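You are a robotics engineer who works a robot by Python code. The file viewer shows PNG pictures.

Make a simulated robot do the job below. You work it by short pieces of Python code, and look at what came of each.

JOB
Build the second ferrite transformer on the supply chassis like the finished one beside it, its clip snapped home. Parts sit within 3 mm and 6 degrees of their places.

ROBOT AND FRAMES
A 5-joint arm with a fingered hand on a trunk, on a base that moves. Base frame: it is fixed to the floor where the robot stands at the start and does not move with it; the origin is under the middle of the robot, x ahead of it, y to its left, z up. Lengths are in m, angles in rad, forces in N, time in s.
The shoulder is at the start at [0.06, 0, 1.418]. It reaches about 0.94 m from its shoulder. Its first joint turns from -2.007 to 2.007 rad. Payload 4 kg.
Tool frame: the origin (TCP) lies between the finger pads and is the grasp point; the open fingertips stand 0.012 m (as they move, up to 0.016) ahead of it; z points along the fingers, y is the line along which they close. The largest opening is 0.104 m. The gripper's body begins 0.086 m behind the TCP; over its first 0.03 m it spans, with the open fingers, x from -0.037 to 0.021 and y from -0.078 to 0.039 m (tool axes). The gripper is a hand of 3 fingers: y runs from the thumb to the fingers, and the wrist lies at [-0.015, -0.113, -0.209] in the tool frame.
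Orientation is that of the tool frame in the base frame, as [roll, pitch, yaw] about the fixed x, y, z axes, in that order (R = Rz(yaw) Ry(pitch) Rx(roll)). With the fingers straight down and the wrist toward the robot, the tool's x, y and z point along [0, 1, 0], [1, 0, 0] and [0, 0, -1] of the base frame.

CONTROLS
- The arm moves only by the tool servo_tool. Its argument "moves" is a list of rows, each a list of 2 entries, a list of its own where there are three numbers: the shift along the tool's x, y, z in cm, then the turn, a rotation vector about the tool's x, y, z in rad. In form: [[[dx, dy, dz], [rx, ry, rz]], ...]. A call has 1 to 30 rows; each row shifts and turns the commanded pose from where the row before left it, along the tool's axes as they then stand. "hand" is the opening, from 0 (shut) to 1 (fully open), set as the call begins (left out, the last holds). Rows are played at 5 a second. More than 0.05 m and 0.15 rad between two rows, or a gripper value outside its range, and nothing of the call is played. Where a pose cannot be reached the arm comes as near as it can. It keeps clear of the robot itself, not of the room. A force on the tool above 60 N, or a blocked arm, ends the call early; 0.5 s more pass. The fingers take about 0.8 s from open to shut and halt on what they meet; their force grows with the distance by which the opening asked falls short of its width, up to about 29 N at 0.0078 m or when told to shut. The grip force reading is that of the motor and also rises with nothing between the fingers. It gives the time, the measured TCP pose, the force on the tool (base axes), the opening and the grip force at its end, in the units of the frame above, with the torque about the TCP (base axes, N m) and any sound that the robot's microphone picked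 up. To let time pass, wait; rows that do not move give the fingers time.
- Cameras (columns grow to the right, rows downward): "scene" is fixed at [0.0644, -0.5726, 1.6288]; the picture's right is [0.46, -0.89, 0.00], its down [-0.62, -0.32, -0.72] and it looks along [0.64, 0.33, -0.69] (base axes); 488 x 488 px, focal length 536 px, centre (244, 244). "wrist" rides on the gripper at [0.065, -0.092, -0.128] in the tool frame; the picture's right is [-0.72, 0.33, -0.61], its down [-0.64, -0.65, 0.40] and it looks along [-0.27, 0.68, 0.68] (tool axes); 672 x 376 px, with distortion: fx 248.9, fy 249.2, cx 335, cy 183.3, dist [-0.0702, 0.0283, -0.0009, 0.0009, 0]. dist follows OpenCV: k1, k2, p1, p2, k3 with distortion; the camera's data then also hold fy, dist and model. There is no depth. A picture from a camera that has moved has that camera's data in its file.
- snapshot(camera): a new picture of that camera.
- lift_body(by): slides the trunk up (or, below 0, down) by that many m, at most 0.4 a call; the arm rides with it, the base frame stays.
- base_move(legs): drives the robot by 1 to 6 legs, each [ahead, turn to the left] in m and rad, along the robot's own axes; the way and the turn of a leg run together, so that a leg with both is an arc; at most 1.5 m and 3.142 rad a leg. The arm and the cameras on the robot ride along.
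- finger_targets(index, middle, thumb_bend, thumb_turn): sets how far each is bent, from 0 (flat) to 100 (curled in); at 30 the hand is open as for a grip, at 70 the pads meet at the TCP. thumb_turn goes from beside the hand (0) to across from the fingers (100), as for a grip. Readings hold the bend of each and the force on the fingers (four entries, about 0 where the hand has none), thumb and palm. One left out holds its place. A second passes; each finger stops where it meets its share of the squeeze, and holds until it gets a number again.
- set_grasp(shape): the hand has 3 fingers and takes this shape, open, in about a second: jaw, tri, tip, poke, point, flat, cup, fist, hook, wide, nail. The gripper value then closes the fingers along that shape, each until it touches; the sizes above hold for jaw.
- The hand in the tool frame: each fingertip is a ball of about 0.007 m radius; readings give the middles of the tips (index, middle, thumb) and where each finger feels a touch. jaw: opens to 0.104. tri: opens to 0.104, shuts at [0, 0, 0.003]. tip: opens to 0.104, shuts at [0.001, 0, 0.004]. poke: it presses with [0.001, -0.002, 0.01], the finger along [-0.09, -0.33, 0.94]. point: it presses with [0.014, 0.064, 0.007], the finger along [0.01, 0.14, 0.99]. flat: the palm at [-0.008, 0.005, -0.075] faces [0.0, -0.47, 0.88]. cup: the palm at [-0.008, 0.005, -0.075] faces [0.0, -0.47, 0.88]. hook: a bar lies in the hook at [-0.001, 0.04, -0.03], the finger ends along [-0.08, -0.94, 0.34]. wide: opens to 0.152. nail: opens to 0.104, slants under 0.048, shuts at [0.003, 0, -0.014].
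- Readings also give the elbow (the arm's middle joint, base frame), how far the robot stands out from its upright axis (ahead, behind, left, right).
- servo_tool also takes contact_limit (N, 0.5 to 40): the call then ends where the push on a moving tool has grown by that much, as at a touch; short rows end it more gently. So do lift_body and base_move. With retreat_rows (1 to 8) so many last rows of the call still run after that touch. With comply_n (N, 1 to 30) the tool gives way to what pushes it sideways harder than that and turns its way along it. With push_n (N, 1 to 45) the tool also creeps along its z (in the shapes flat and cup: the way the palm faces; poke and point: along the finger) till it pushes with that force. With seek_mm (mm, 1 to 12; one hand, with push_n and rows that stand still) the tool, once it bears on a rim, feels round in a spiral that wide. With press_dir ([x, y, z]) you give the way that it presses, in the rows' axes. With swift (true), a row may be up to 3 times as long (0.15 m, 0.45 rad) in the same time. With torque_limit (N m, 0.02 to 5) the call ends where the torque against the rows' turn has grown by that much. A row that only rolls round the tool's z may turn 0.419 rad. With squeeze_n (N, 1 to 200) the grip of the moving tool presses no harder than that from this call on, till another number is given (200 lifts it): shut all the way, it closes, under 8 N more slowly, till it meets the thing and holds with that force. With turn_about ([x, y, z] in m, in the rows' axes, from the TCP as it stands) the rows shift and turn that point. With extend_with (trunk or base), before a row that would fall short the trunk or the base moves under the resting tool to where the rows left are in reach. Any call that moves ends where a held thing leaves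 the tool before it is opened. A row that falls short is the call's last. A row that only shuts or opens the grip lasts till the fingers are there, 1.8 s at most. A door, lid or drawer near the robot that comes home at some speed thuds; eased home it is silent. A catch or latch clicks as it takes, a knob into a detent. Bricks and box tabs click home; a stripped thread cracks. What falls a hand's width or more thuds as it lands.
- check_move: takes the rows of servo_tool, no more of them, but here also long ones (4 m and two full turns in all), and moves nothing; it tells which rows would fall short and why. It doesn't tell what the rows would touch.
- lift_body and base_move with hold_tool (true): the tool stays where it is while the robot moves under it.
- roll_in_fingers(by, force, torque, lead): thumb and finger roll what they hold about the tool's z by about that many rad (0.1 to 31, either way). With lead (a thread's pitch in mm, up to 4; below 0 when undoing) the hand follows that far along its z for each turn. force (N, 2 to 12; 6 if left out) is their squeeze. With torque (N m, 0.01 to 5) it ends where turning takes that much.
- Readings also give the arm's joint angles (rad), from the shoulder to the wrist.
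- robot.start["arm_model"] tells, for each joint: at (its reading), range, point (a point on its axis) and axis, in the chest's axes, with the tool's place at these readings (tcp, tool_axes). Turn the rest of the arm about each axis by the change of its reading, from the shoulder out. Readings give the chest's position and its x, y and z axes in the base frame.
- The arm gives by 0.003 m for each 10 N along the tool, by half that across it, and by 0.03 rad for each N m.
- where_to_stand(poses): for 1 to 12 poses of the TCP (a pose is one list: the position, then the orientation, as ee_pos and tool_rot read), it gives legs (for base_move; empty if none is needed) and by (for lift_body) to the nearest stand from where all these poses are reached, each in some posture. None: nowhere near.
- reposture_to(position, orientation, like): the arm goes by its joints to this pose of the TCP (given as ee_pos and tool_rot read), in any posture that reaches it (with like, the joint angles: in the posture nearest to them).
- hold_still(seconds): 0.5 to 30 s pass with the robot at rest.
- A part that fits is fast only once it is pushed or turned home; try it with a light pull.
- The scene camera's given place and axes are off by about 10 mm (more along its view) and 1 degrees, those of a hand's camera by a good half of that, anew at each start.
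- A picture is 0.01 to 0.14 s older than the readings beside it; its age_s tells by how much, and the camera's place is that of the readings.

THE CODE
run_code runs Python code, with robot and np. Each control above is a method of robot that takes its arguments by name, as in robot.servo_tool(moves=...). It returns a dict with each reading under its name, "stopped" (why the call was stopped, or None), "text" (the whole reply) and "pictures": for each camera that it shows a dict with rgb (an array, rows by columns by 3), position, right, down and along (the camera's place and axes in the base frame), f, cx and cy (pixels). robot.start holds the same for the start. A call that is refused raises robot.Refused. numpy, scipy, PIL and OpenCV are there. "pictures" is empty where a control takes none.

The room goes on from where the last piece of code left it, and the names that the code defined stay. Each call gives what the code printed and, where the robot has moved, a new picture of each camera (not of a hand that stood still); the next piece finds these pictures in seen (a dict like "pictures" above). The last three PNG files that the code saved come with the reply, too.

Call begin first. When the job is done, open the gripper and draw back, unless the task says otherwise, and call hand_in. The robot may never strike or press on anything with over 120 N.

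Request:
begin()

```text
The code runs in /workdir/runs/start0.
time: 0.0
ee_pos: [0.3107, -0.1371, 0.956]
tool_rot: [2.649, -0.051, 0.986]
force: [1.2, -0.1, -0.5]
moment: [-0.01, 0.0, 0.02]
opening: 0.1038
grasp_force: 0.0
shape: jaw
bend: [30.0, 30.0, 30.0, 97.0]
finger forces: [0.0, 0.0, 0.0, 0.1, 0.0, 0.0]
fingertips: [[0.0059, 0.0579, 0.0025], [-0.0115, 0.0579, 0.0036], [-0.0002, -0.0588, 0.0017]]
joint angles: [0.562, 1.684, 0.0, 2.328, 0.0, -2.011, 0.056]
elbow: [0.3414, -0.1779, 1.3418]
trunk travel left (down, up): [-0.931, 0.059]
robot x, y, heading: [0.0016, -0.0003, -0.002]
stands out: [0.426, 0.286, 0.326, 0.326]
chest position: [0.0011, -0.0004, 1.4181]
chest axes: [[1.0, 0.0, 0.0], [0.0, 1.0, 0.0], [0.0, 0.0, 1.0]]
at 0 s; pictures: scene, wrist
```

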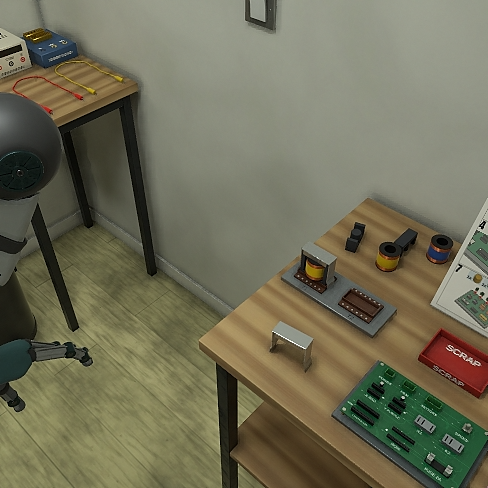

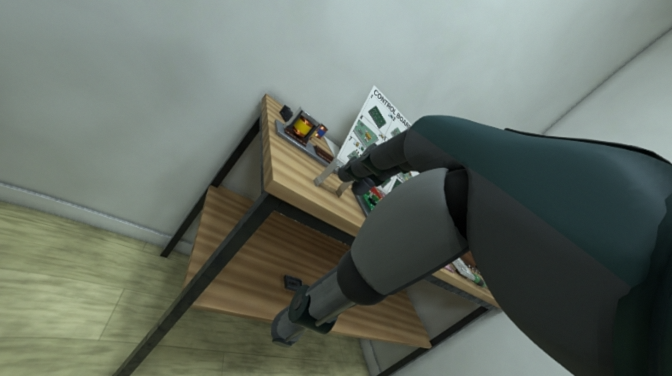

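```python
import numpy as np, cv2
from PIL import Image
s=robot.start
for k,v in s.items():
    if k not in('pictures','text'): print(k,v)
for c,p in s['pictures'].items():
    print(c,{k:v for k,v in p.items() if k!='rgb'})
im=s['pictures']['scene']['rgb']
Image.fromarray(im[180:420,250:488]).resize((238*5,240*5),Image.LANCZOS).save('a.png')
im=s['pictures']['wrist']['rgb']
Image.fromarray(im[70:230,240:440]).resize((200*5,160*5),Image.LANCZOS).save('b.png')
```

```text
stopped None
time 0.0
ee_pos [0.3107, -0.1371, 0.956]
tool_rot [2.649, -0.051, 0.986]
force [1.2, -0.1, -0.5]
moment [-0.01, 0.0, 0.02]
opening 0.1038
grasp_force 0.0
shape jaw
bend [30.0, 30.0, 30.0, 97.0]
finger forces [0.0, 0.0, 0.0, 0.1, 0.0, 0.0]
fingertips [[0.0059, 0.0579, 0.0025], [-0.0115, 0.0579, 0.0036], [-0.0002, -0.0588, 0.0017]]
joint angles [0.562, 1.684, 0.0, 2.328, 0.0, -2.011, 0.056]
elbow [0.3414, -0.1779, 1.3418]
trunk travel left (down, up) [-0.931, 0.059]
robot x, y, heading [0.0016, -0.0003, -0.002]
stands out [0.426, 0.286, 0.326, 0.326]
chest position [0.0011, -0.0004, 1.4181]
chest axes [[1.0, 0.0, 0.0], [0.0, 1.0, 0.0], [0.0, 0.0, 1.0]]
arm_model {'at': [0.5613, 1.68494, 0.0, 2.32809, 0.0, -2.0101, 0.0555], 'range': [[-1.95477, 1.95477], [-0.31416, 2.70526], [0.0, 0.0], [0.03491, 2.56563], [0.0, 0.0], [-2.00713, 2.00713], [-3.00197, 3.00197]], 'point': [[0.06, 0.0, -0.0999], [0.06, 0.0, 0.0001], [0.1456, -0.0539, -0.0115], [0.3418, -0.1772, -0.0757], [0.2886, -0.1438, -0.1774], [0.1324, -0.0456, -0.3326], [0.1862, -0.0794, -0.3619]], 'axis': [[0.0, 0.0, -1.0], [0.5323, 0.8465, 0.0], [0.0, 0.0, 0.0], [0.5323, 0.8465, 0.0], [0.0, 0.0, 0.0], [0.5323, 0.8465, 0.0], [0.7687, -0.4834, -0.4189]], 'slides': [False, False, False, False, False, False, False], 'tcp': [0.3102, -0.1373, -0.4624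], 'tool_axes': [[0.5512, 0.8329, 0.0503], [0.7218, -0.5062, 0.472], [0.4186, -0.2238, -0.8802]]}
scene {'position': array([ 0.0644, -0.5726,  1.6288]), 'right': array([ 0.4633, -0.8862,  0.    ]), 'down': array([-0.6156, -0.3218, -0.7194]), 'along': array([ 0.6375,  0.3333, -0.6946]), 'f': 536.4, 'cx': 244.0, 'cy': 244.0, 'age_s': 0.076}
wrist {'position': array([ 0.2254, -0.0084,  1.0275]), 'right': array([-0.4178, -0.6258,  0.6586]), 'down': array([-0.6556, -0.294 , -0.6955]), 'along': array([ 0.6289, -0.7224, -0.2875]), 'f': 248.9, 'cx': 335.0, 'cy': 183.3, 'fy': 249.2, 'dist': array([-0.0702,  0.0283, -0.0009,  0.0009,  0.    ]), 'model': 'radial', 'age_s': 0.042}
at 0 s; pictures: a.png, b.png
```

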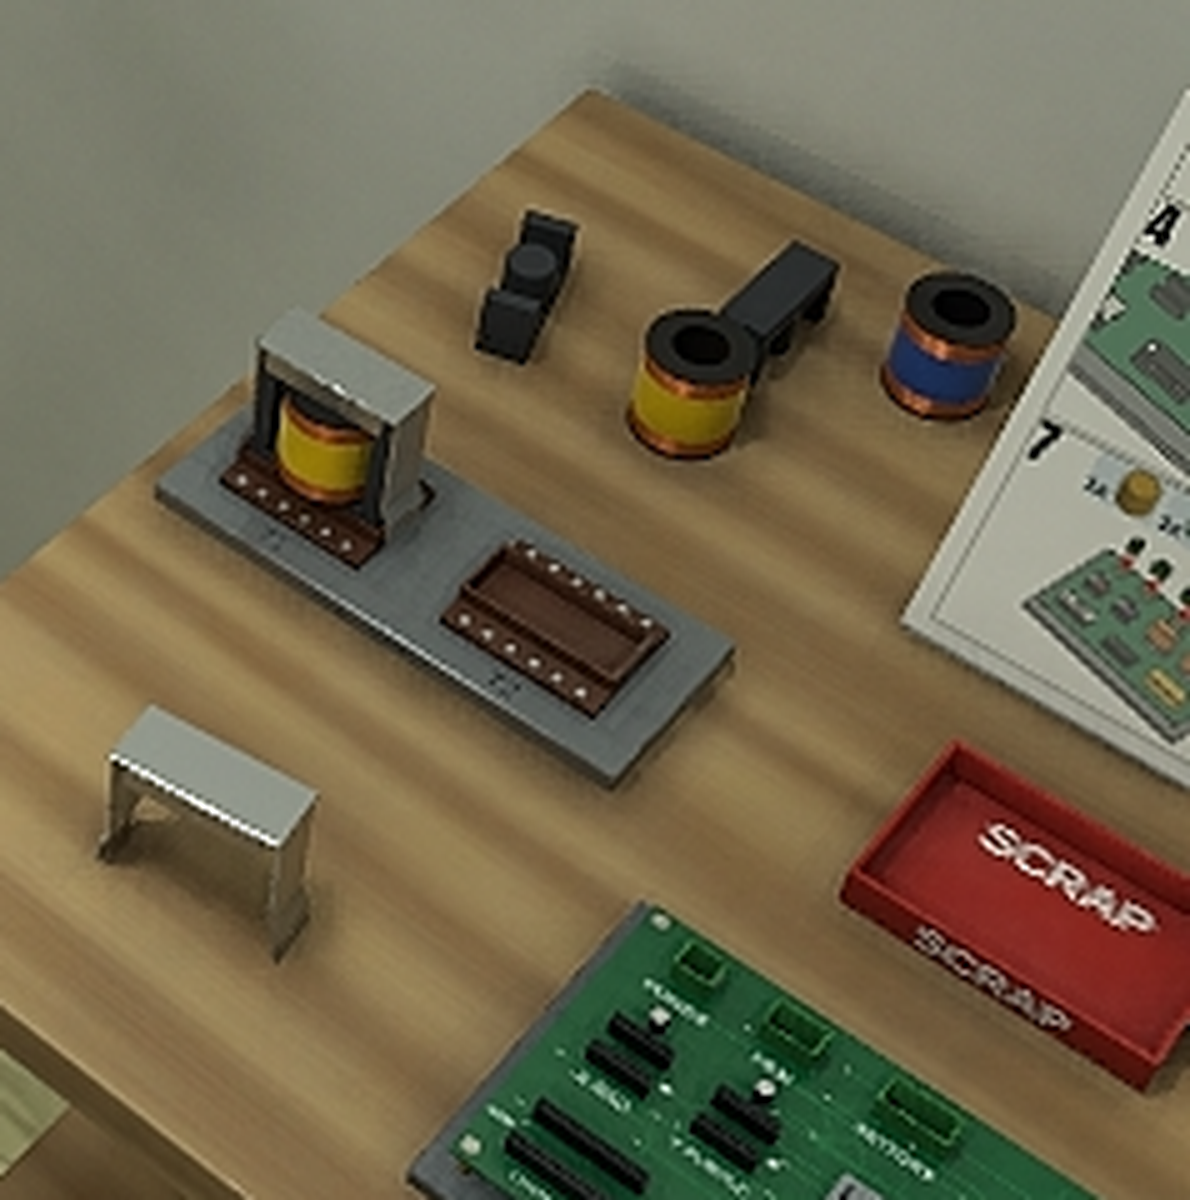

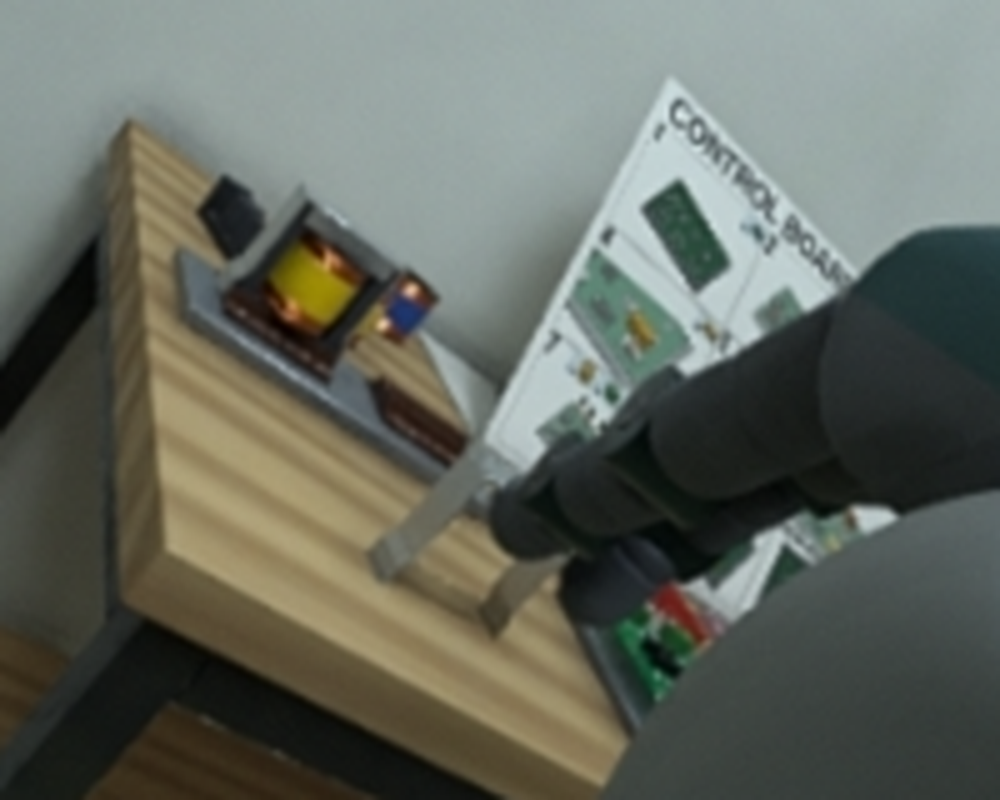

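```python
from scipy.spatial.transform import Rotation as Rot
def ray(p,u,v):
    if 'dist' in p:
        K=np.array([[p['f'],0,p['cx']],[0,p['fy'],p['cy']],[0,0,1]])
        xy=cv2.undistortPointsIter(np.array([[[u,v]]],float),K,np.array(p['dist']),None,None,(cv2.TERM_CRITERIA_COUNT|cv2.TERM_CRITERIA_EPS,50,1e-9))[0,0]
    else: xy=np.array([(u-p['cx'])/p['f'],(v-p['cy'])/p['f']])
    d=np.array(p['along'])+xy[0]*np.array(p['right'])+xy[1]*np.array(p['down'])
    return np.array(p['position']),d/np.linalg.norm(d)
def tri(rays):
    A=np.zeros((3,3));b=np.zeros(3)
    for o,d in rays:
        M=np.eye(3)-np.outer(d,d);A+=M;b+=M@o
    x=np.linalg.solve(A,b)
    return x,[float(np.linalg.norm((np.eye(3)-np.outer(d,d))@(x-o))) for o,d in rays]
def onz(p,u,v,z):
    o,d=ray(p,u,v);return o+d*(z-o[2])/d[2]
def proj(p,X):
    X=np.atleast_2d(X)-np.array(p['position'])
    c=np.stack([X@p['right'],X@p['down'],X@p['along']],1)
    x=c[:,0]/c[:,2];y=c[:,1]/c[:,2]
    if 'dist' in p:
        k1,k2,p1,p2,k3=p['dist'];r2=x*x+y*y;g=1+k1*r2+k2*r2*r2
        x,y=x*g+2*p1*x*y+p2*(r2+2*x*x),y*g+p1*(r2+2*y*y)+2*p2*x*y
    return np.stack([p['cx']+p['f']*x,p['cy']+p.get('fy',p['f'])*y],1)
np.set_printoptions(precision=4,suppress=True,linewidth=150)
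S0=s['pictures']['scene'];W0=s['pictures']['wrist']
sa=lambda x,y:(250+x/5-0.4,180+y/5-0.4)
wb=lambda x,y:(240+x/5-0.4,70+y/5-0.4)
print(tri([ray(S0,199,342),ray(W0,*wb(165,550))]))
print(tri([ray(S0,*sa(592,90)),ray(W0,*wb(130,120))]))
print(tri([ray(S0,*sa(157,487)),ray(W0,*wb(187,312))]))
print(tri([ray(S0,*sa(100,858)),ray(W0,*wb(380,582))]))
print(tri([ray(S0,*sa(278,958)),ray(W0,*wb(495,638))]))
```

```text
(array([ 0.5289, -0.2394,  0.8442]), [0.002596936886843016, 0.0025969368868432228])
(array([ 1.0574, -0.3781,  0.8418]), [1.3606789259836845e-05, 1.3606789260070272e-05])
(array([ 0.7269, -0.3078,  0.8541]), [0.0002527334938236481, 0.00025273349382372556])
(array([ 0.5655, -0.3608,  0.8469]), [0.0006038598251238979, 0.0006038598251240225])
(array([ 0.5564, -0.4316,  0.848 ]), [0.0006869149085747465, 0.0006869149085746954])
at 0 s; pictures: none, as the robot has not moved
```

```python
zt=0.845
for n,(x,y,z) in dict(chA=(157,487,.853),chB=(612,778,.853),chC=(735,650,.853),
 h2a=(441,617,.858),h2b=(596,712,.858),h2c=(668,634,.858),h2d=(517,540,.858),
 h1a=(220,480,.858),h1b=(361,565,.858),
 lo1=(477,345,zt),lo2=(525,362,zt),lo_top1=(527,212,zt+.025),lo_top2=(578,225,zt+.025),lo_top3=(486,290,zt+.025),lo_top4=(541,303,zt+.025),
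 up1=(797,241,zt+.025),up2=(838,264,zt+.025),up3=(762,336,zt+.025),up4=(720,312,zt+.025),
 yb=(700,345,zt+.04),bb=(960,305,zt+.04),
 cl1=(153,707,zt+.06),cl2=(318,796,zt+.06),cl3=(277,845,zt+.06),cl4=(111,755,zt+.06),
 t1=(297,308,zt+.07),t2=(435,388,zt+.07),t3=(397,423,zt+.07),t4=(257,342,zt+.07),
 card=(903,625,zt),scrap=(843,900,zt),pcb=(643,903,zt+.01)).items():
    print(n,onz(S0,*sa(x,y),z))
print(onz(S0,340,488,zt), onz(S0,488,257,zt))
Image.fromarray(S0['rgb']).resize((976,976),Image.LANCZOS).save('a.png')
Image.fromarray(W0['rgb']).resize((1344,752),Image.LANCZOS).save('b.png')
```

```text
chA [ 0.7276 -0.3076  0.853 ]
chB [ 0.6754 -0.5089  0.853 ]
chC [ 0.7524 -0.5311  0.853 ]
h2a [ 0.7127 -0.4302  0.858 ]
h2b [ 0.6969 -0.4951  0.858 ]
h2c [ 0.7439 -0.5073  0.858 ]
h2d [ 0.7621 -0.4425  0.858 ]
h1a [ 0.738  -0.3295  0.858 ]
h1b [ 0.7227 -0.3944  0.858 ]
lo1 [ 0.8691 -0.3895  0.845 ]
lo2 [ 0.8688 -0.4106  0.845 ]
lo_top1 [ 0.9299 -0.3865  0.87  ]
lo_top2 [ 0.932  -0.4084  0.87  ]
lo_top3 [ 0.8759 -0.3875  0.87  ]
lo_top4 [ 0.8789 -0.4102  0.87  ]
up1 [ 0.965  -0.4932  0.87  ]
up2 [ 0.9588 -0.5121  0.87  ]
up3 [ 0.9019 -0.4959  0.87  ]
up4 [ 0.9077 -0.4768  0.87  ]
yb [ 0.8689 -0.4771  0.885 ]
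bb [ 0.9397 -0.563   0.885 ]
cl1 [ 0.5909 -0.3664  0.905 ]
cl2 [ 0.5827 -0.4298  0.905 ]
cl3 [ 0.5587 -0.4254  0.905 ]
cl4 [ 0.5662 -0.3624  0.905 ]
t1 [ 0.7844 -0.3374  0.915 ]
t2 [ 0.7682 -0.3998  0.915 ]
t3 [ 0.7446 -0.3938  0.915 ]
t4 [ 0.76   -0.3312  0.915 ]
card [ 0.8006 -0.5834  0.845 ]
scrap [ 0.6689 -0.5946  0.845 ]
pcb [ 0.6286 -0.5345  0.855 ]
[ 0.4022 -0.5509  0.845 ] [ 0.9817 -0.658   0.845 ]
at 0 s; pictures: a.png, b.png
```

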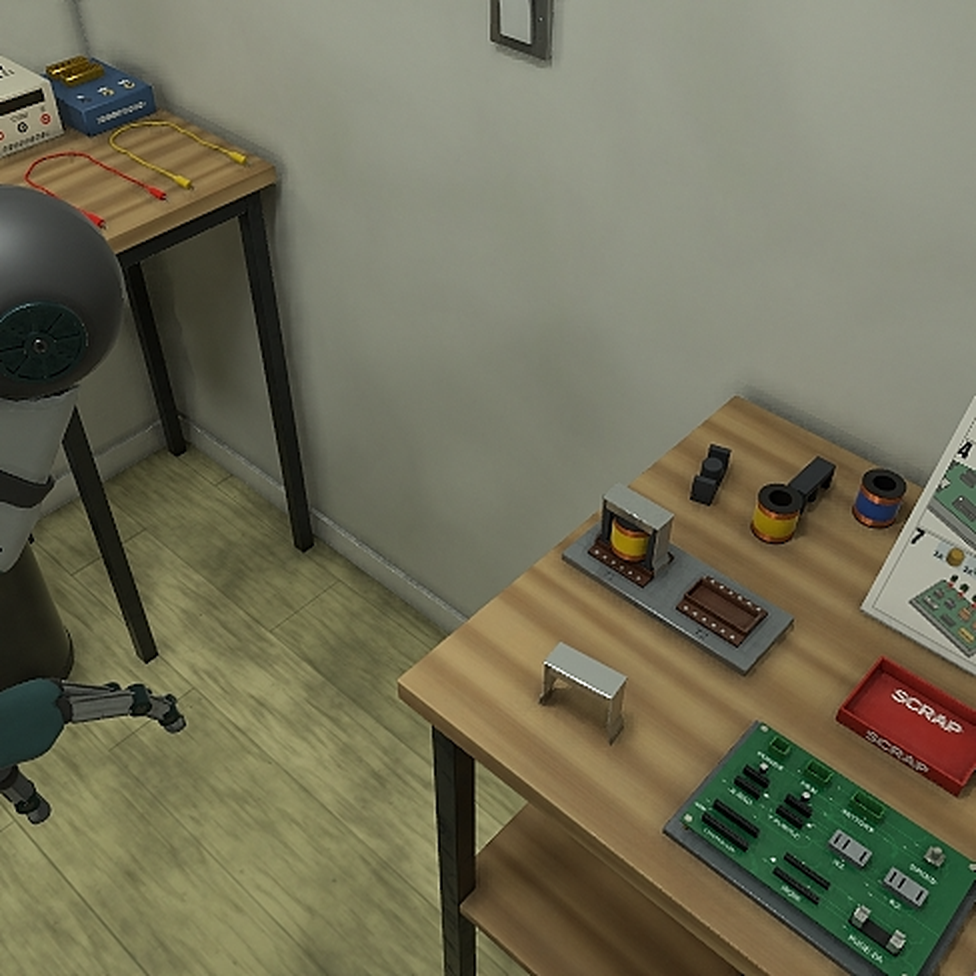

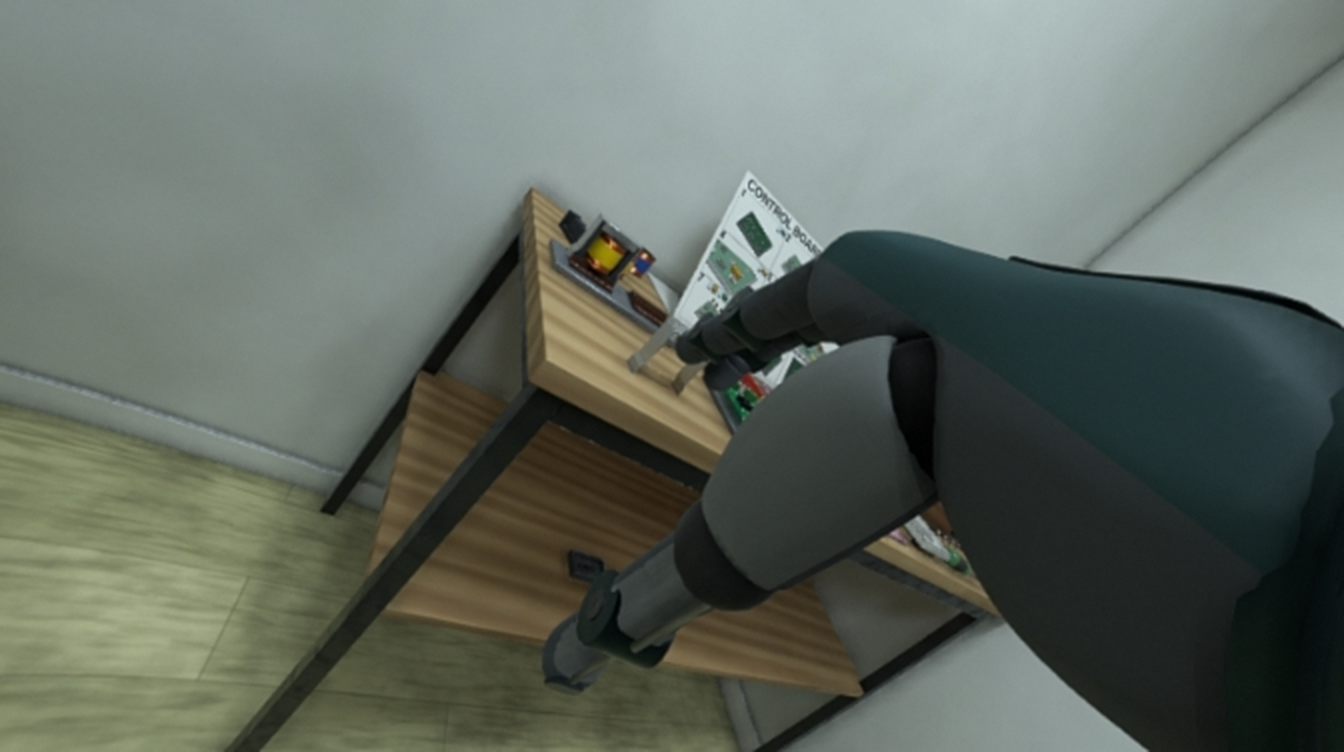

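```python
O=np.array([0.529,-0.239]);ang=np.radians(-14.7)
TU=np.array([np.cos(ang),np.sin(ang)]);TV=np.array([-np.sin(ang),np.cos(ang)])
tb=lambda X:np.array([(np.array(X[:2])-O)@TU,(np.array(X[:2])-O)@TV])
for n,(u,v,z) in dict(leg1=(152,275,0),leg2=(75,330,0),leg3=(88,227,0),sk1=(170,272,0),sk2=(225,312,0),corner=(138,83,.845),sk3=(60,240,0)).items():
    X=onz(S0,u,v,z);print(n,X,tb(X))
print('robot',tb([0,0]))
for n,X in dict(T2=(.729,-.469),T1=(.755,-.365),lo=(.904,-.398),up=(.933,-.494),yb=(.869,-.477),bb=(.94,-.563),clip=(.575,-.396),card=(.80,-.583),cam=(.064,-.573)).items(): print(n,tb(X))
AM=s['arm_model'];at=np.array(AM['at']);PT=np.array(AM['point']);AX=np.array(AM['axis'])
R0=np.array(AM['tool_axes']).T;R0=Rot.from_matrix(R0).as_matrix();P0=np.array(AM['tcp'])
ACT=[0,1,3,5,6]
def fk(q,full=False):
    R=np.eye(3);t=np.zeros(3);pts=[]
    for i in ACT:
        pts.append(R@PT[i]+t)
        Ri=Rot.from_rotvec(AX[i]/np.linalg.norm(AX[i])*(q[i]-at[i])).as_matrix()
        t=t+R@(PT[i]-Ri@PT[i]);R=R@Ri
    if full: return R@P0+t,R@R0,pts
    return R@P0+t,R@R0
RA=R0.T@AX[6];RA/=np.linalg.norm(RA);print('roll axis',RA,'wrist in tool',R0.T@(PT[5]-P0),R0.T@(PT[6]-P0))
print(Rot.from_matrix(R0).as_euler('xyz'))
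print([m for m in dir(robot) if not m.startswith('_')])
```

```text
leg1 [1.2204 0.46   0.    ] [0.4914 0.8515]
leg2 [0.8544 0.5554 0.    ] [0.1132 0.851 ]
leg3 [ 1.3307  0.8851 -0.    ] [0.4902 1.2907]
sk1 [1.269  0.4035 0.    ] [0.5527 0.8092]
sk2 [ 1.19    0.0988 -0.    ] [0.5537 0.4945]
corner [1.2609 0.4181 0.845 ] [0.5412 0.8213]
sk3 [1.2062 0.9391 0.    ] [0.3561 1.3114]
robot [-0.5723  0.0969]
T2 [ 0.2518 -0.1717]
T1 [ 0.2506 -0.0645]
lo [ 0.4031 -0.0586]
up [ 0.4555 -0.1441]
yb [ 0.3893 -0.1439]
bb [ 0.4798 -0.2091]
clip [ 0.0843 -0.1402]
card [ 0.3494 -0.264 ]
cam [-0.365  -0.4411]
roll axis [-0.      0.6018  0.7986] wrist in tool [-0.0151 -0.1135 -0.2092] [-0.0151 -0.0714 -0.1533]
[ 2.6494 -0.0503  0.9862]
['Refused', 'start']
at 0 s; pictures: none, as the robot has not moved
```

```python
from scipy.optimize import least_squares, brentq
import pickle
ST=dict(s); LOG=[]; PICS=[]
def upd(r):
    global ST
    ST=r; LOG.append({k:v for k,v in r.items() if k not in('pictures',)}); return r
def Rof(r): return Rot.from_euler('xyz',r['tool_rot']).as_matrix()
def Pof(r): return np.array(r['ee_pos'],float)
WT=R0.T@(PT[5]-P0)
def chest(r=None):
    r=r or ST
    return np.array(r['chest position'],float),np.array(r['chest axes'],float).T
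def shoulder(r=None):
    c,A=chest(r);return c+A@np.array([0.06,0,0])
Rz=lambda a:Rot.from_euler('z',a).as_matrix()
def pose_for(p,up=(0,0,-1),sh=None,off=(0,0,0)):
    """orientation with world-up = up (tool axes) such that tool point off is at p; returns tcp,R"""
    sh=shoulder() if sh is None else sh
    up=np.array(up,float);up/=np.linalg.norm(up)
    h=RA-(RA@up)*up;h/=np.linalg.norm(h)
    Ra=np.array([h,np.cross(up,h),up])   # roll axis toward +x
    w=Ra@(WT-np.array(off))
    d=np.array(p[:2])-sh[:2];D=np.linalg.norm(d)
    psi=np.arctan2(d[1],d[0])+np.arcsin(w[1]/D)
    R=Rz(psi)@Ra
    return np.array(p)-R@np.array(off),R
def ik(p,R,r=None):
    r=r or ST
    c,A=chest(r);q0=np.array(r['joint angles'],float)
    def f(x):
        q=q0.copy();q[ACT]=x;pp,RR=fk(q)
        return np.r_[c+A@pp-p,0.2*Rot.from_matrix((A@RR).T@R).as_rotvec()]
    o=least_squares(f,q0[ACT]);return o.x,np.linalg.norm(o.fun)
def rows_from(P,R,poses):
    rows=[]
    for p2,R2 in poses:
        rows.append([list(map(float,100*R.T@(p2-P))),list(map(float,Rot.from_matrix(R.T@R2).as_rotvec()))]);P,R=p2,R2
    return rows
def brief(r):
    print('t',r['time'],'stop',r['stopped'],'p',r['ee_pos'],'rot',r['tool_rot'],'F',r['force'],'M',r['moment'],'open',r['opening'],'gf',r['grasp_force'],'q',r['joint angles'],'ch',r['chest position'])
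def path(p,up=None,step=0.03,astep=0.1,P=None,R=None):
    P=Pof(ST) if P is None else P;R=Rof(ST) if R is None else R
    u0=R.T@[0,0,1];up=u0 if up is None else np.array(up,float)/np.linalg.norm(up)
    p=np.array(p,float);_,R1=pose_for(p,up)
    n=max(1,int(np.ceil(np.linalg.norm(p-P)/step)),int(np.ceil(np.linalg.norm(Rot.from_matrix(R.T@R1).as_rotvec())/astep)))
    return [pose_for(P+(p-P)*t,u0+(up-u0)*t) for t in np.arange(1,n+1)/n]
def go(p,up=None,step=0.03,astep=0.1,quiet=False,**kw):
    ps=path(p,up,step,astep)
    for i in range(0,len(ps),30):
        r=upd(robot.servo_tool(moves=rows_from(Pof(ST),Rof(ST),ps[i:i+30]),**kw))
        if r['stopped']: break
    if not quiet:
        brief(r);print('   err mm',1000*(Pof(r)-ps[-1][0]),'rot',Rot.from_matrix(Rof(r)@ps[-1][1].T).as_rotvec())
    return r
DOWN=(0,0,-1)
print(pose_for(Pof(ST),Rof(ST).T@[0,0,1])[1]-Rof(ST))
tp=np.array([0.42,-0.22,1.05]);print(ik(*pose_for(tp,DOWN)))
r=go([0.33,-0.15,1.03],DOWN)
r=go(tp,DOWN)
print(r['text'])
```

```text
[[-0.0002  0.0001  0.0001]
 [ 0.0002  0.0002  0.0001]
 [-0.     -0.      0.    ]]
(array([ 0.5848,  0.8477,  2.3208, -0.6728,  0.0002]), np.float64(1.361876406157262e-05))
t 1.4 stop None p [0.3289, -0.1488, 1.0101] rot [3.047, -0.013, 1.0] F [0.4, 0.6, 0.2] M [-0.02, -0.01, 0.02] open 0.1037 gf 0.0 q [0.557, 1.119, 0.0, 2.56, 0.0, -1.278, 0.017] ch [0.0013, -0.0004, 1.418]
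   err mm [ -1.1   1.2 -19.9] rot [-0.0396 -0.0869 -0.0146]
t 2.8 stop None p [0.4167, -0.2194, 1.0531] rot [3.141, 0.005, 0.99] F [0.1, -0.2, -0.4] M [-0.01, 0.01, -0.03] open 0.1037 gf 0.1 q [0.586, 0.838, 0.0, 2.332, 0.0, -0.672, -0.007] ch [0.0011, -0.0005, 1.4181]
   err mm [-3.3  0.6  3.1] rot [-0.0045  0.0023  0.0044]
time: 2.8
ee_pos: [0.4167, -0.2194, 1.0531]
tool_rot: [3.141, 0.005, 0.99]
force: [0.1, -0.2, -0.4]
moment: [-0.01, 0.01, -0.03]
opening: 0.1037
grasp_force: 0.1
shape: jaw
bend: [30.0, 30.0, 30.0, 97.0]
finger forces: [0.1, 0.0, 0.0, 0.1, 0.0, 0.0]
fingertips: [[0.0059, 0.0579, 0.0025], [-0.0115, 0.0579, 0.0036], [-0.0002, -0.0588, 0.0017]]
joint angles: [0.586, 0.838, 0.0, 2.332, 0.0, -0.672, -0.007]
elbow: [0.2911, -0.153, 1.6167]
joints allow a turn about the tool's z of: [0.0, 0.0]
trunk travel left (down, up): [-0.931, 0.059]
robot x, y, heading: [0.0016, -0.0003, -0.002]
stands out: [0.48, 0.286, 0.326, 0.326]
chest position: [0.0011, -0.0005, 1.4181]
chest axes: [[1.0, 0.0, 0.0], [0.0, 1.0, 0.0001], [0.0, -0.0001, 1.0]]
at 3 s; pictures: scene, wrist
```

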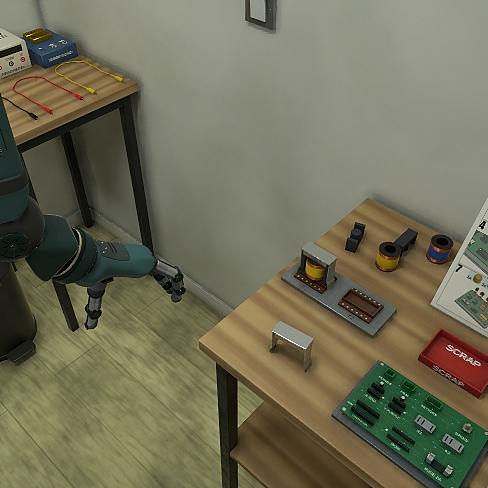

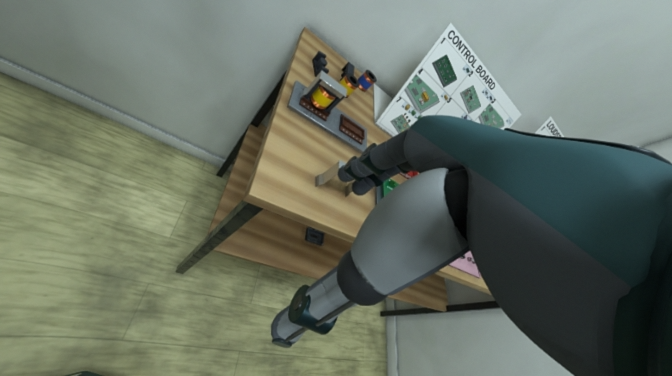

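```python
def snap(cam='wrist',tag=''):
    r=robot.snapshot(camera=cam);p=dict(r['pictures'][cam]);p['cam']=cam;p['tag']=tag
    rr=r if 'ee_pos' in r else ST
    p['P']=Pof(rr);p['R']=Rof(rr);p['st']={k:v for k,v in rr.items() if k not in('pictures','text')}
    PICS.append(p);return p
def crop(p,x0,y0,x1,y1,k=4,name='a.png',grid=True,gamma=1.0):
    im=p['rgb'][y0:y1,x0:x1]
    if gamma!=1: im=(255*(im/255.)**gamma).astype(np.uint8)
    im=cv2.resize(im,None,fx=k,fy=k,interpolation=cv2.INTER_CUBIC)
    if grid:
        for x in range((x0+19)//20*20,x1,20):
            X=int((x-x0+.5)*k);cv2.line(im,(X,0),(X,8),(255,255,0),1);cv2.putText(im,str(x),(X-12,20),0,0.4,(255,255,0),1)
        for y in range((y0+19)//20*20,y1,20):
            Y=int((y-y0+.5)*k);cv2.line(im,(0,Y),(8,Y),(255,255,0),1);cv2.putText(im,str(y),(10,Y+4),0,0.4,(255,255,0),1)
    if name: Image.fromarray(im).save(name)
    return im
r=go([0.56,-0.36,1.02],DOWN)
r=upd(robot.hold_still(seconds=0.5));brief(r)
p=snap();print({k:v for k,v in p.items() if k not in('rgb',)})
r=go([0.66,-0.43,0.97],DOWN)
r=upd(robot.hold_still(seconds=0.5));brief(r)
p=snap()
crop(PICS[0],200,20,460,230,4,'a.png');crop(PICS[1],200,20,460,230,4,'b.png');
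```

```text
t 4.7 stop None p [0.5614, -0.3588, 1.0192] rot [-3.14, -0.004, 0.92] F [-0.6, 0.2, 0.4] M [-0.04, 0.01, -0.03] open 0.1037 gf 0.0 q [0.648, 1.11, 0.0, 1.6, 0.0, -0.215, 0.005] ch [0.0013, -0.0007, 1.4181]
   err mm [ 1.4  1.2 -0.8] rot [ 0.0041 -0.0012 -0.0018]
t 5.2 stop None p [0.5612, -0.3588, 1.0194] rot [3.142, -0.004, 0.92] F [-0.1, 0.0, -0.4] M [-0.01, -0.01, -0.01] open 0.1037 gf 0.1 q [0.648, 1.11, 0.0, 1.6, 0.0, -0.216, 0.005] ch [0.0011, -0.0004, 1.4181]
{'position': array([ 0.5267, -0.2516,  1.1473]), 'right': array([-0.1772, -0.7716,  0.6109]), 'down': array([-0.9074, -0.1122, -0.4049]), 'along': array([ 0.3809, -0.6261, -0.6803]), 'f': 248.9, 'cx': 335.0, 'cy': 183.3, 'fy': 249.2, 'dist': array([-0.0702,  0.0283, -0.0009,  0.0009,  0.    ]), 'model': 'radial', 'age_s': 0.031, 'cam': 'wrist', 'tag': '', 'P': array([ 0.5612, -0.3588,  1.0194]), 'R': array([[ 0.6058,  0.7956,  0.0021],
       [ 0.7956, -0.6058,  0.0034],
       [ 0.004 , -0.0004, -1.    ]]), 'st': {'stopped': None, 'time': 5.2, 'ee_pos': [0.5612, -0.3588, 1.0194], 'tool_rot': [3.142, -0.004, 0.92], 'force': [-0.1, 0.0, -0.4], 'mean force': [0.17, -0.01, 0.06], 'moment': [-0.01, -0.01, -0.01], 'opening': 0.1037, 'grasp_force': 0.1, 'shape': 'jaw', 'bend': [30.0, 30.0, 30.0, 97.0], 'finger forces': [0.0, 0.0, 0.0, 0.0, 0.1, 0.0], 'fingertips': [[0.0059, 0.0579, 0.0025], [-0.0115, 0.0579, 0.0036], [-0.0002, -0.0588, 0.0017]], 'joint angles': [0.648, 1.11, 0.0, 1.6, 0.0, -0.216, 0.005], 'elbow': [0.3173, -0.1936, 1.5346], 'trunk travel left (down, up)': [-0.931, 0.059], 'robot x, y, heading': [0.0016, -0.0003, -0.002], 'stands out': [0.622, 0.286, 0.326, 0.421], 'chest position': [0.0011, -0.0004, 1.4181], 'chest axes': [[1.0, 0.0, 0.0], [0.0, 1.0, 0.0], [0.0, 0.0, 1.0]]}}
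t 6.6 stop None p [0.6583, -0.4312, 0.9709] rot [-3.14, 0.004, 0.927] F [0.7, -0.8, 0.2] M [0.0, 0.0, 0.0] open 0.1037 gf 0.1 q [0.644, 1.534, 0.0, 0.785, 0.0, 0.178, -0.002] ch [0.0013, -0.0005, 1.4181]
   err mm [-1.7 -1.2  0.9] rot [-0.0022  0.0037 -0.0011]
t 7.1 stop None p [0.6581, -0.4311, 0.9711] rot [3.14, 0.001, 0.928] F [0.0, -0.3, -0.2] M [0.01, 0.0, -0.01] open 0.1037 gf 0.1 q [0.644, 1.531, 0.0, 0.792, 0.0, 0.171, -0.002] ch [0.0011, -0.0004, 1.4181]
at 7 s; pictures: scene, wrist, a.png, b.png
```

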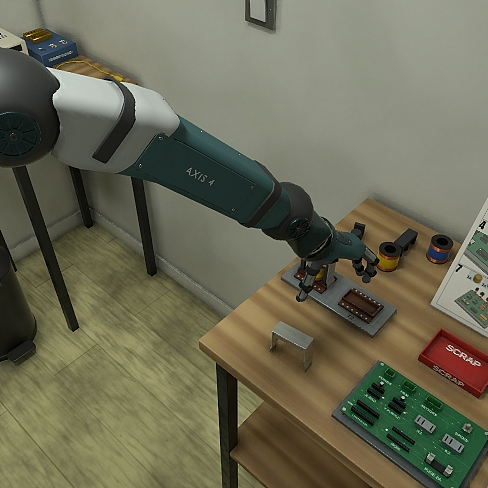

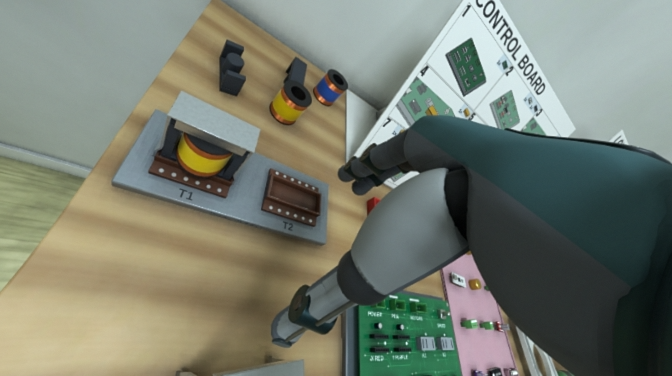

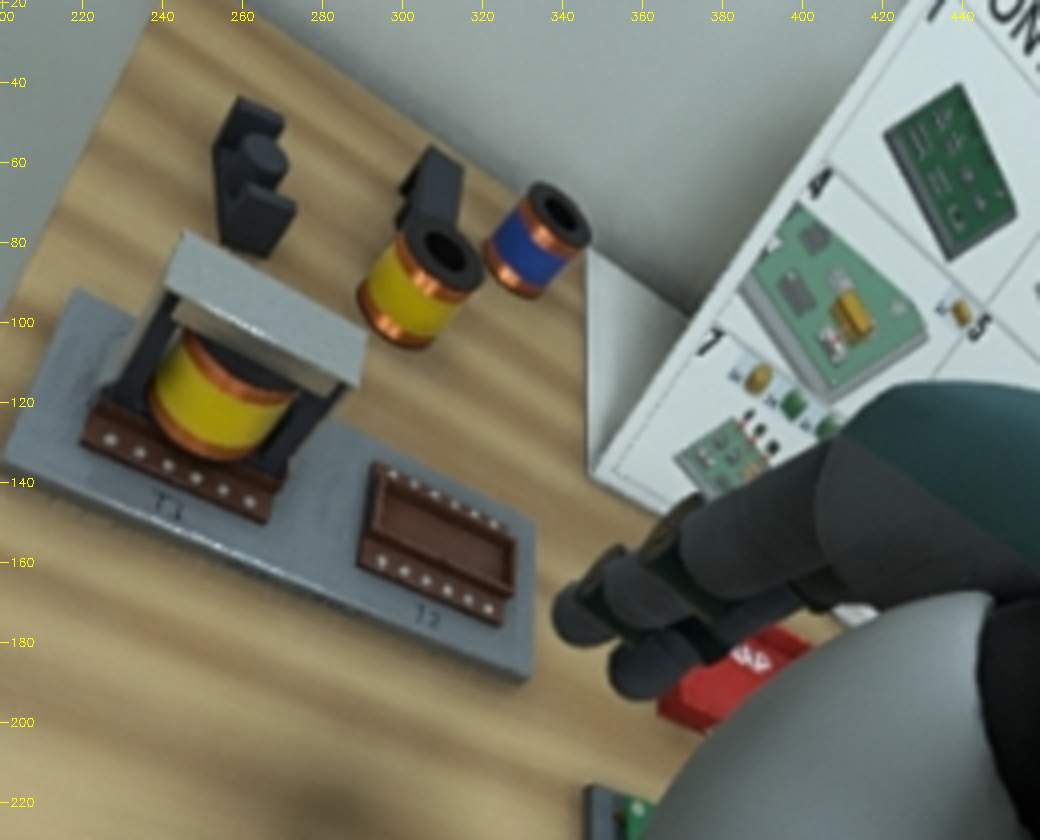

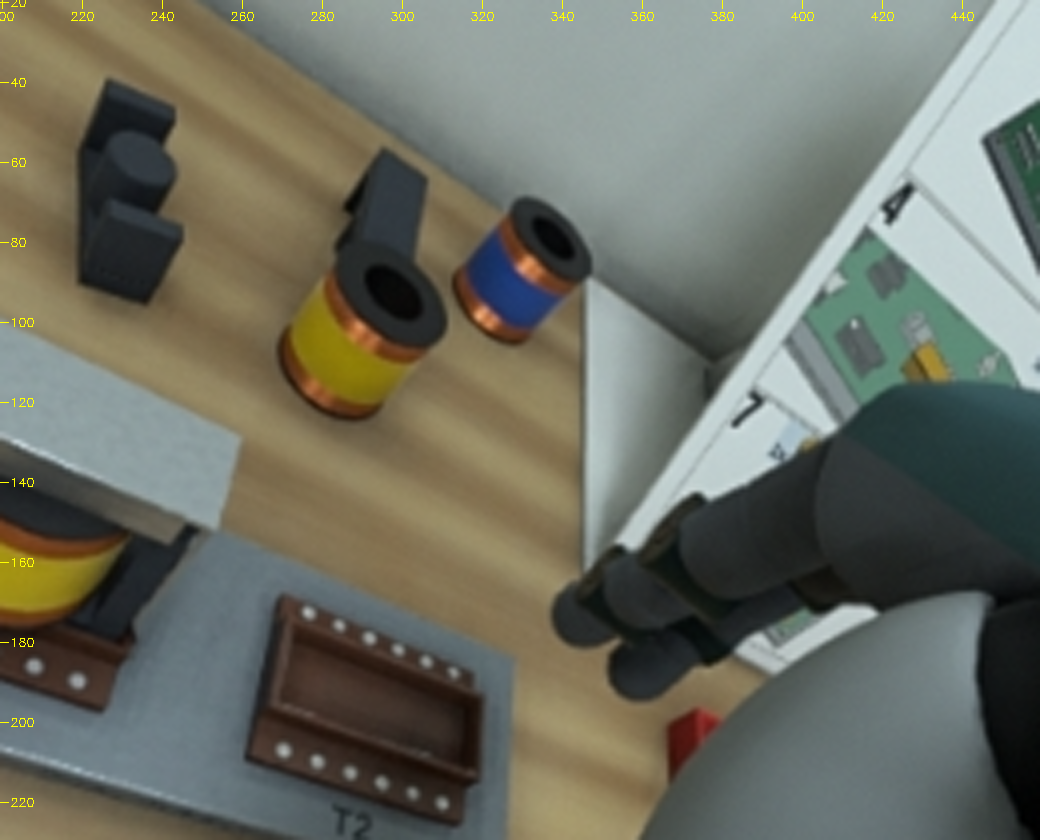

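```python
def settle(p,up=None,tol=0.0006,n=3,**kw):
    up=(Rof(ST).T@[0,0,1]) if up is None else up
    r=go(p,up,quiet=True,**kw)
    for i in range(n):
        if r['stopped']: break
        e=Pof(r)-np.array(p)
        if np.linalg.norm(e)<tol: break
        r=go(p,up,quiet=True,**kw)
    print('  at',r['ee_pos'],'err',np.round(1000*(Pof(r)-np.array(p)),1),'rot',r['tool_rot'],'F',r['force'],'stop',r['stopped'])
    return r
def view(p,up=DOWN,tag=''):
    r=go(p,up,quiet=True);r=upd(robot.hold_still(seconds=0.5));print(len(PICS),r['ee_pos'],r['tool_rot'],r['joint angles'],r['stopped']);return snap(tag=tag)
view([0.66,-0.43,0.96],(0,0.3,-1))
view([0.60,-0.40,0.97],(0,0.5,-1))
view([0.52,-0.41,0.96],DOWN)
for i,n in zip((2,3,4),'abc'):
    Image.fromarray(cv2.resize(PICS[i]['rgb'],None,fx=2,fy=2,interpolation=cv2.INTER_CUBIC)).save(n+'.png')
```

```text
2 [0.6626, -0.4313, 0.9592] [2.852, 0.0, 0.928] [0.642, 1.515, 0.0, 1.028, 0.0, -0.337, 0.0] None
3 [0.5986, -0.4002, 0.9715] [2.679, 0.002, 0.909] [0.661, 1.403, 0.0, 1.454, 0.0, -0.822, -0.002] None
4 [0.5202, -0.4085, 0.9585] [3.141, -0.005, 0.814] [0.75, 1.267, 0.0, 1.494, 0.0, -0.267, 0.005] None
at 12 s; pictures: scene, wrist, a.png, b.png, c.png
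```

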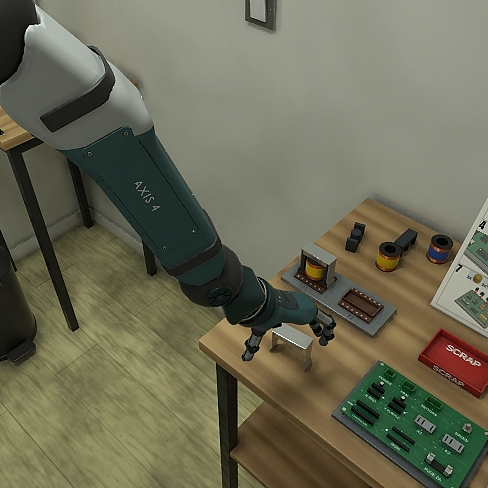

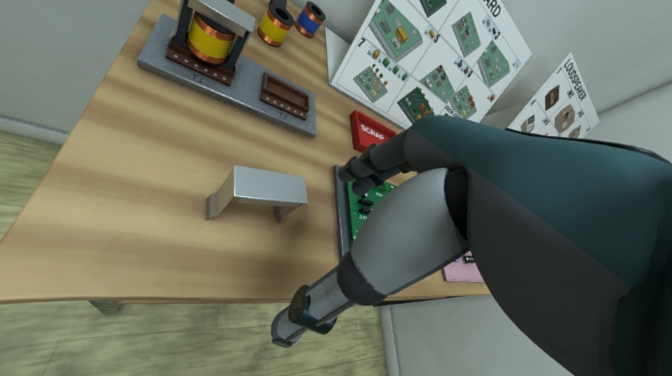

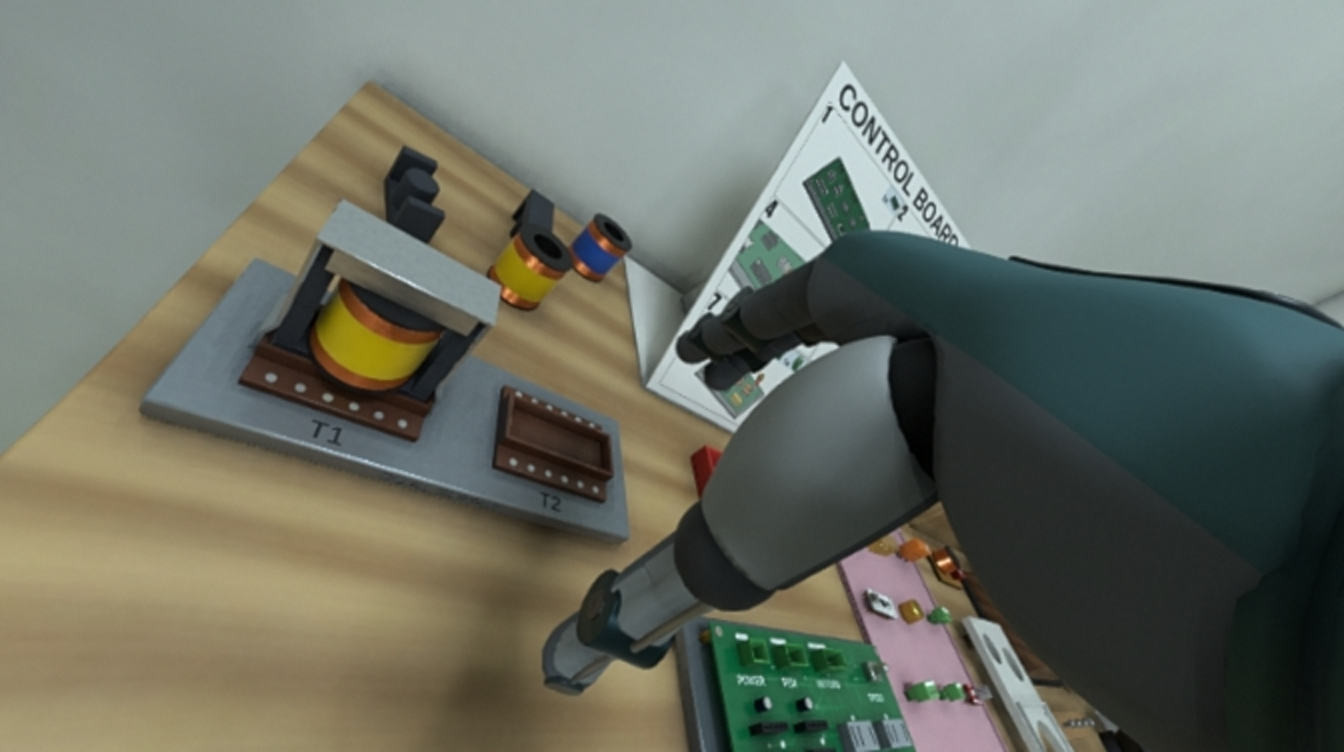

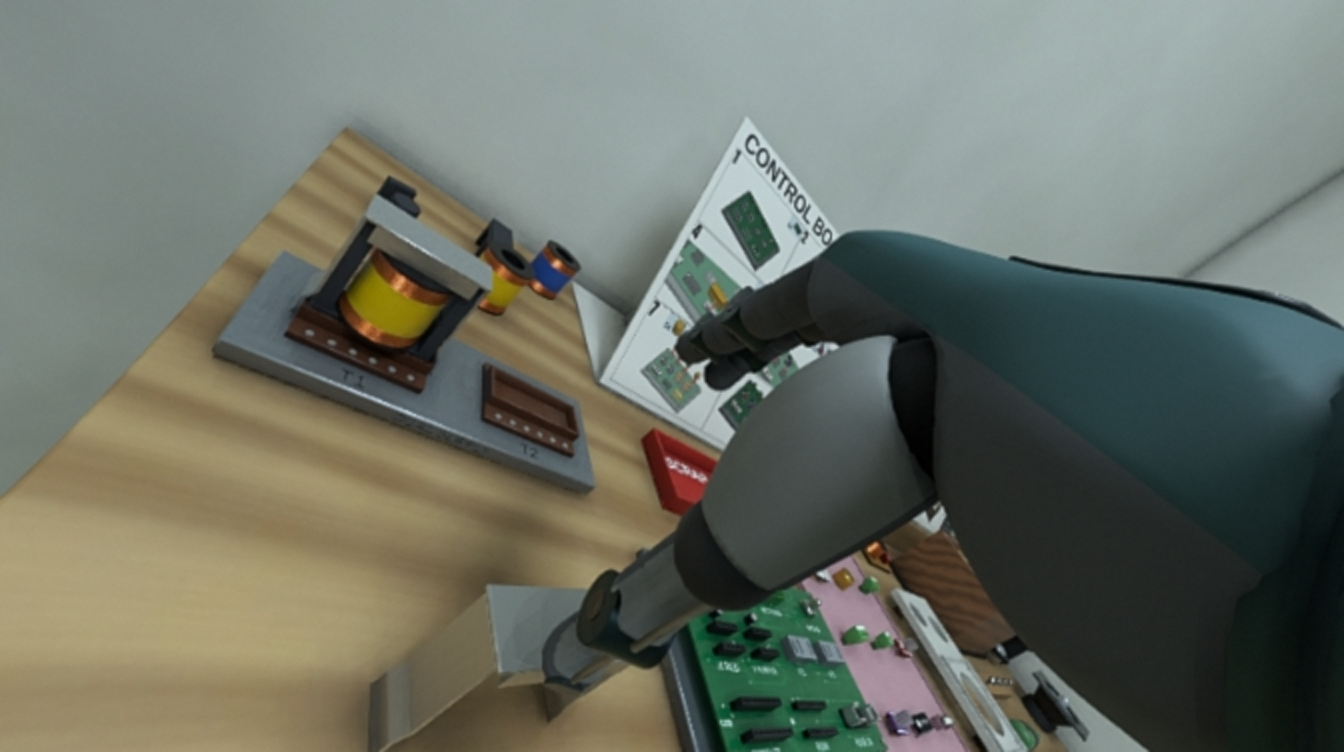

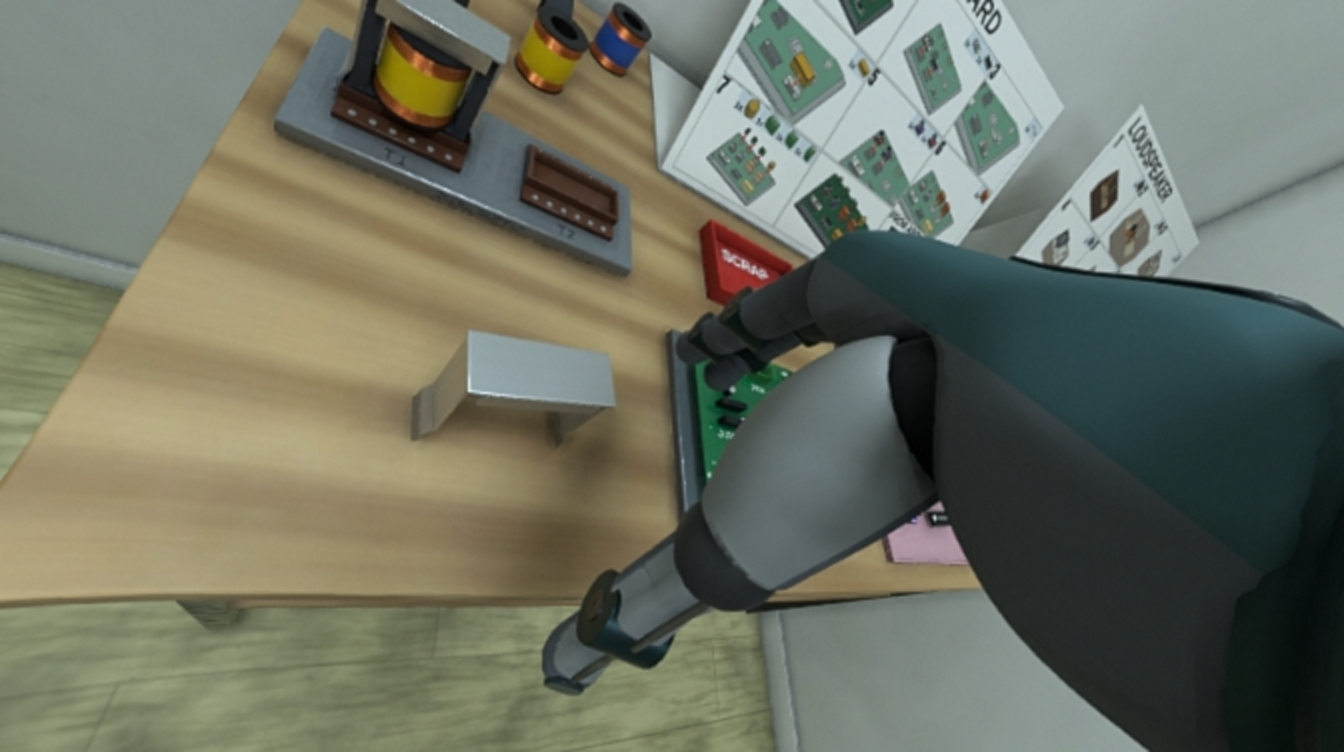

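```python
def arc(az,rad,z,up=DOWN,**kw):
    """swing about the shoulder to the world azimuth az (deg)"""
    sh=shoulder();d=Pof(ST)-sh;a0=np.arctan2(d[1],d[0]);r0=np.hypot(*d[:2]);z0=Pof(ST)[2]
    u0=Rof(ST).T@[0,0,1];up=np.array(up,float)/np.linalg.norm(up)
    a1=np.radians(az);hd=ST['robot x, y, heading'][2]
    wr=lambda a:(a-hd+np.pi)%(2*np.pi)-np.pi+hd
    a0,a1=wr(a0),wr(a1)
    n=max(1,int(np.ceil(max(abs(a1-a0)*max(rad,r0)/0.03,abs(a1-a0)/0.08,abs(rad-r0)/0.03,abs(z-z0)/0.03,np.linalg.norm(up-u0)/0.06))))
    ps=[]
    for t in np.arange(1,n+1)/n:
        a=a0+(a1-a0)*t;rr=r0+(rad-r0)*t
        ps.append(pose_for([sh[0]+rr*np.cos(a),sh[1]+rr*np.sin(a),z0+(z-z0)*t],u0+(up-u0)*t))
    for i in range(0,len(ps),30):
        r=upd(robot.servo_tool(moves=rows_from(Pof(ST),Rof(ST),ps[i:i+30]),**kw))
        if r['stopped']:break
    brief(r);return r
go([0.45,-0.33,1.03],DOWN)
arc(-65,0.42,1.05);arc(-100,0.42,1.05,(0,0.3,-1));print(ST['stands out']);p=snap();Image.fromarray(p['rgb']).save('a.png')
arc(15,0.42,1.05,(0,0.3,-1));p=snap();Image.fromarray(p['rgb']).save('b.png')
```

```text
t 13.5 stop None p [0.4496, -0.3326, 1.0321] rot [3.136, 0.003, 0.842] F [-0.9, -0.3, -0.5] M [-0.01, -0.01, -0.02] open 0.1037 gf 0.0 q [0.735, 0.955, 0.0, 2.012, 0.0, -0.473, -0.007] ch [0.0009, -0.0002, 1.4181]
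   err mm [-0.4 -2.6  2.1] rot [-0.006  -0.0022  0.004 ]
t 15.6 stop None p [0.238, -0.3791, 1.0492] rot [-3.135, -0.002, 0.401] F [0.8, -0.6, -0.4] M [0.0, 0.02, -0.01] open 0.1037 gf 0.1 q [1.168, 0.848, 0.0, 2.321, 0.0, -0.667, 0.003] ch [0.0016, -0.0005, 1.4181]
t 17.9 stop None p [-0.0119, -0.415, 1.0507] rot [2.846, -0.004, -0.209] F [-0.1, 0.8, -0.3] M [0.02, -0.02, 0.0] open 0.1037 gf 0.0 q [1.777, 0.997, 0.0, 2.403, 0.0, -1.201, 0.003] ch [0.0009, -0.0005, 1.4181]
[0.286, 0.286, 0.326, 0.483]
t 24.2 stop None p [0.4682, 0.1085, 1.0476] rot [2.862, -0.006, 1.791] F [0.8, -1.2, -0.6] M [0.02, 0.01, -0.01] open 0.1037 gf 0.0 q [-0.223, 1.002, 0.0, 2.389, 0.0, -1.176, 0.007] ch [0.0013, -0.0008, 1.4181]
at 24 s; pictures: scene, wrist, a.png, b.png
```

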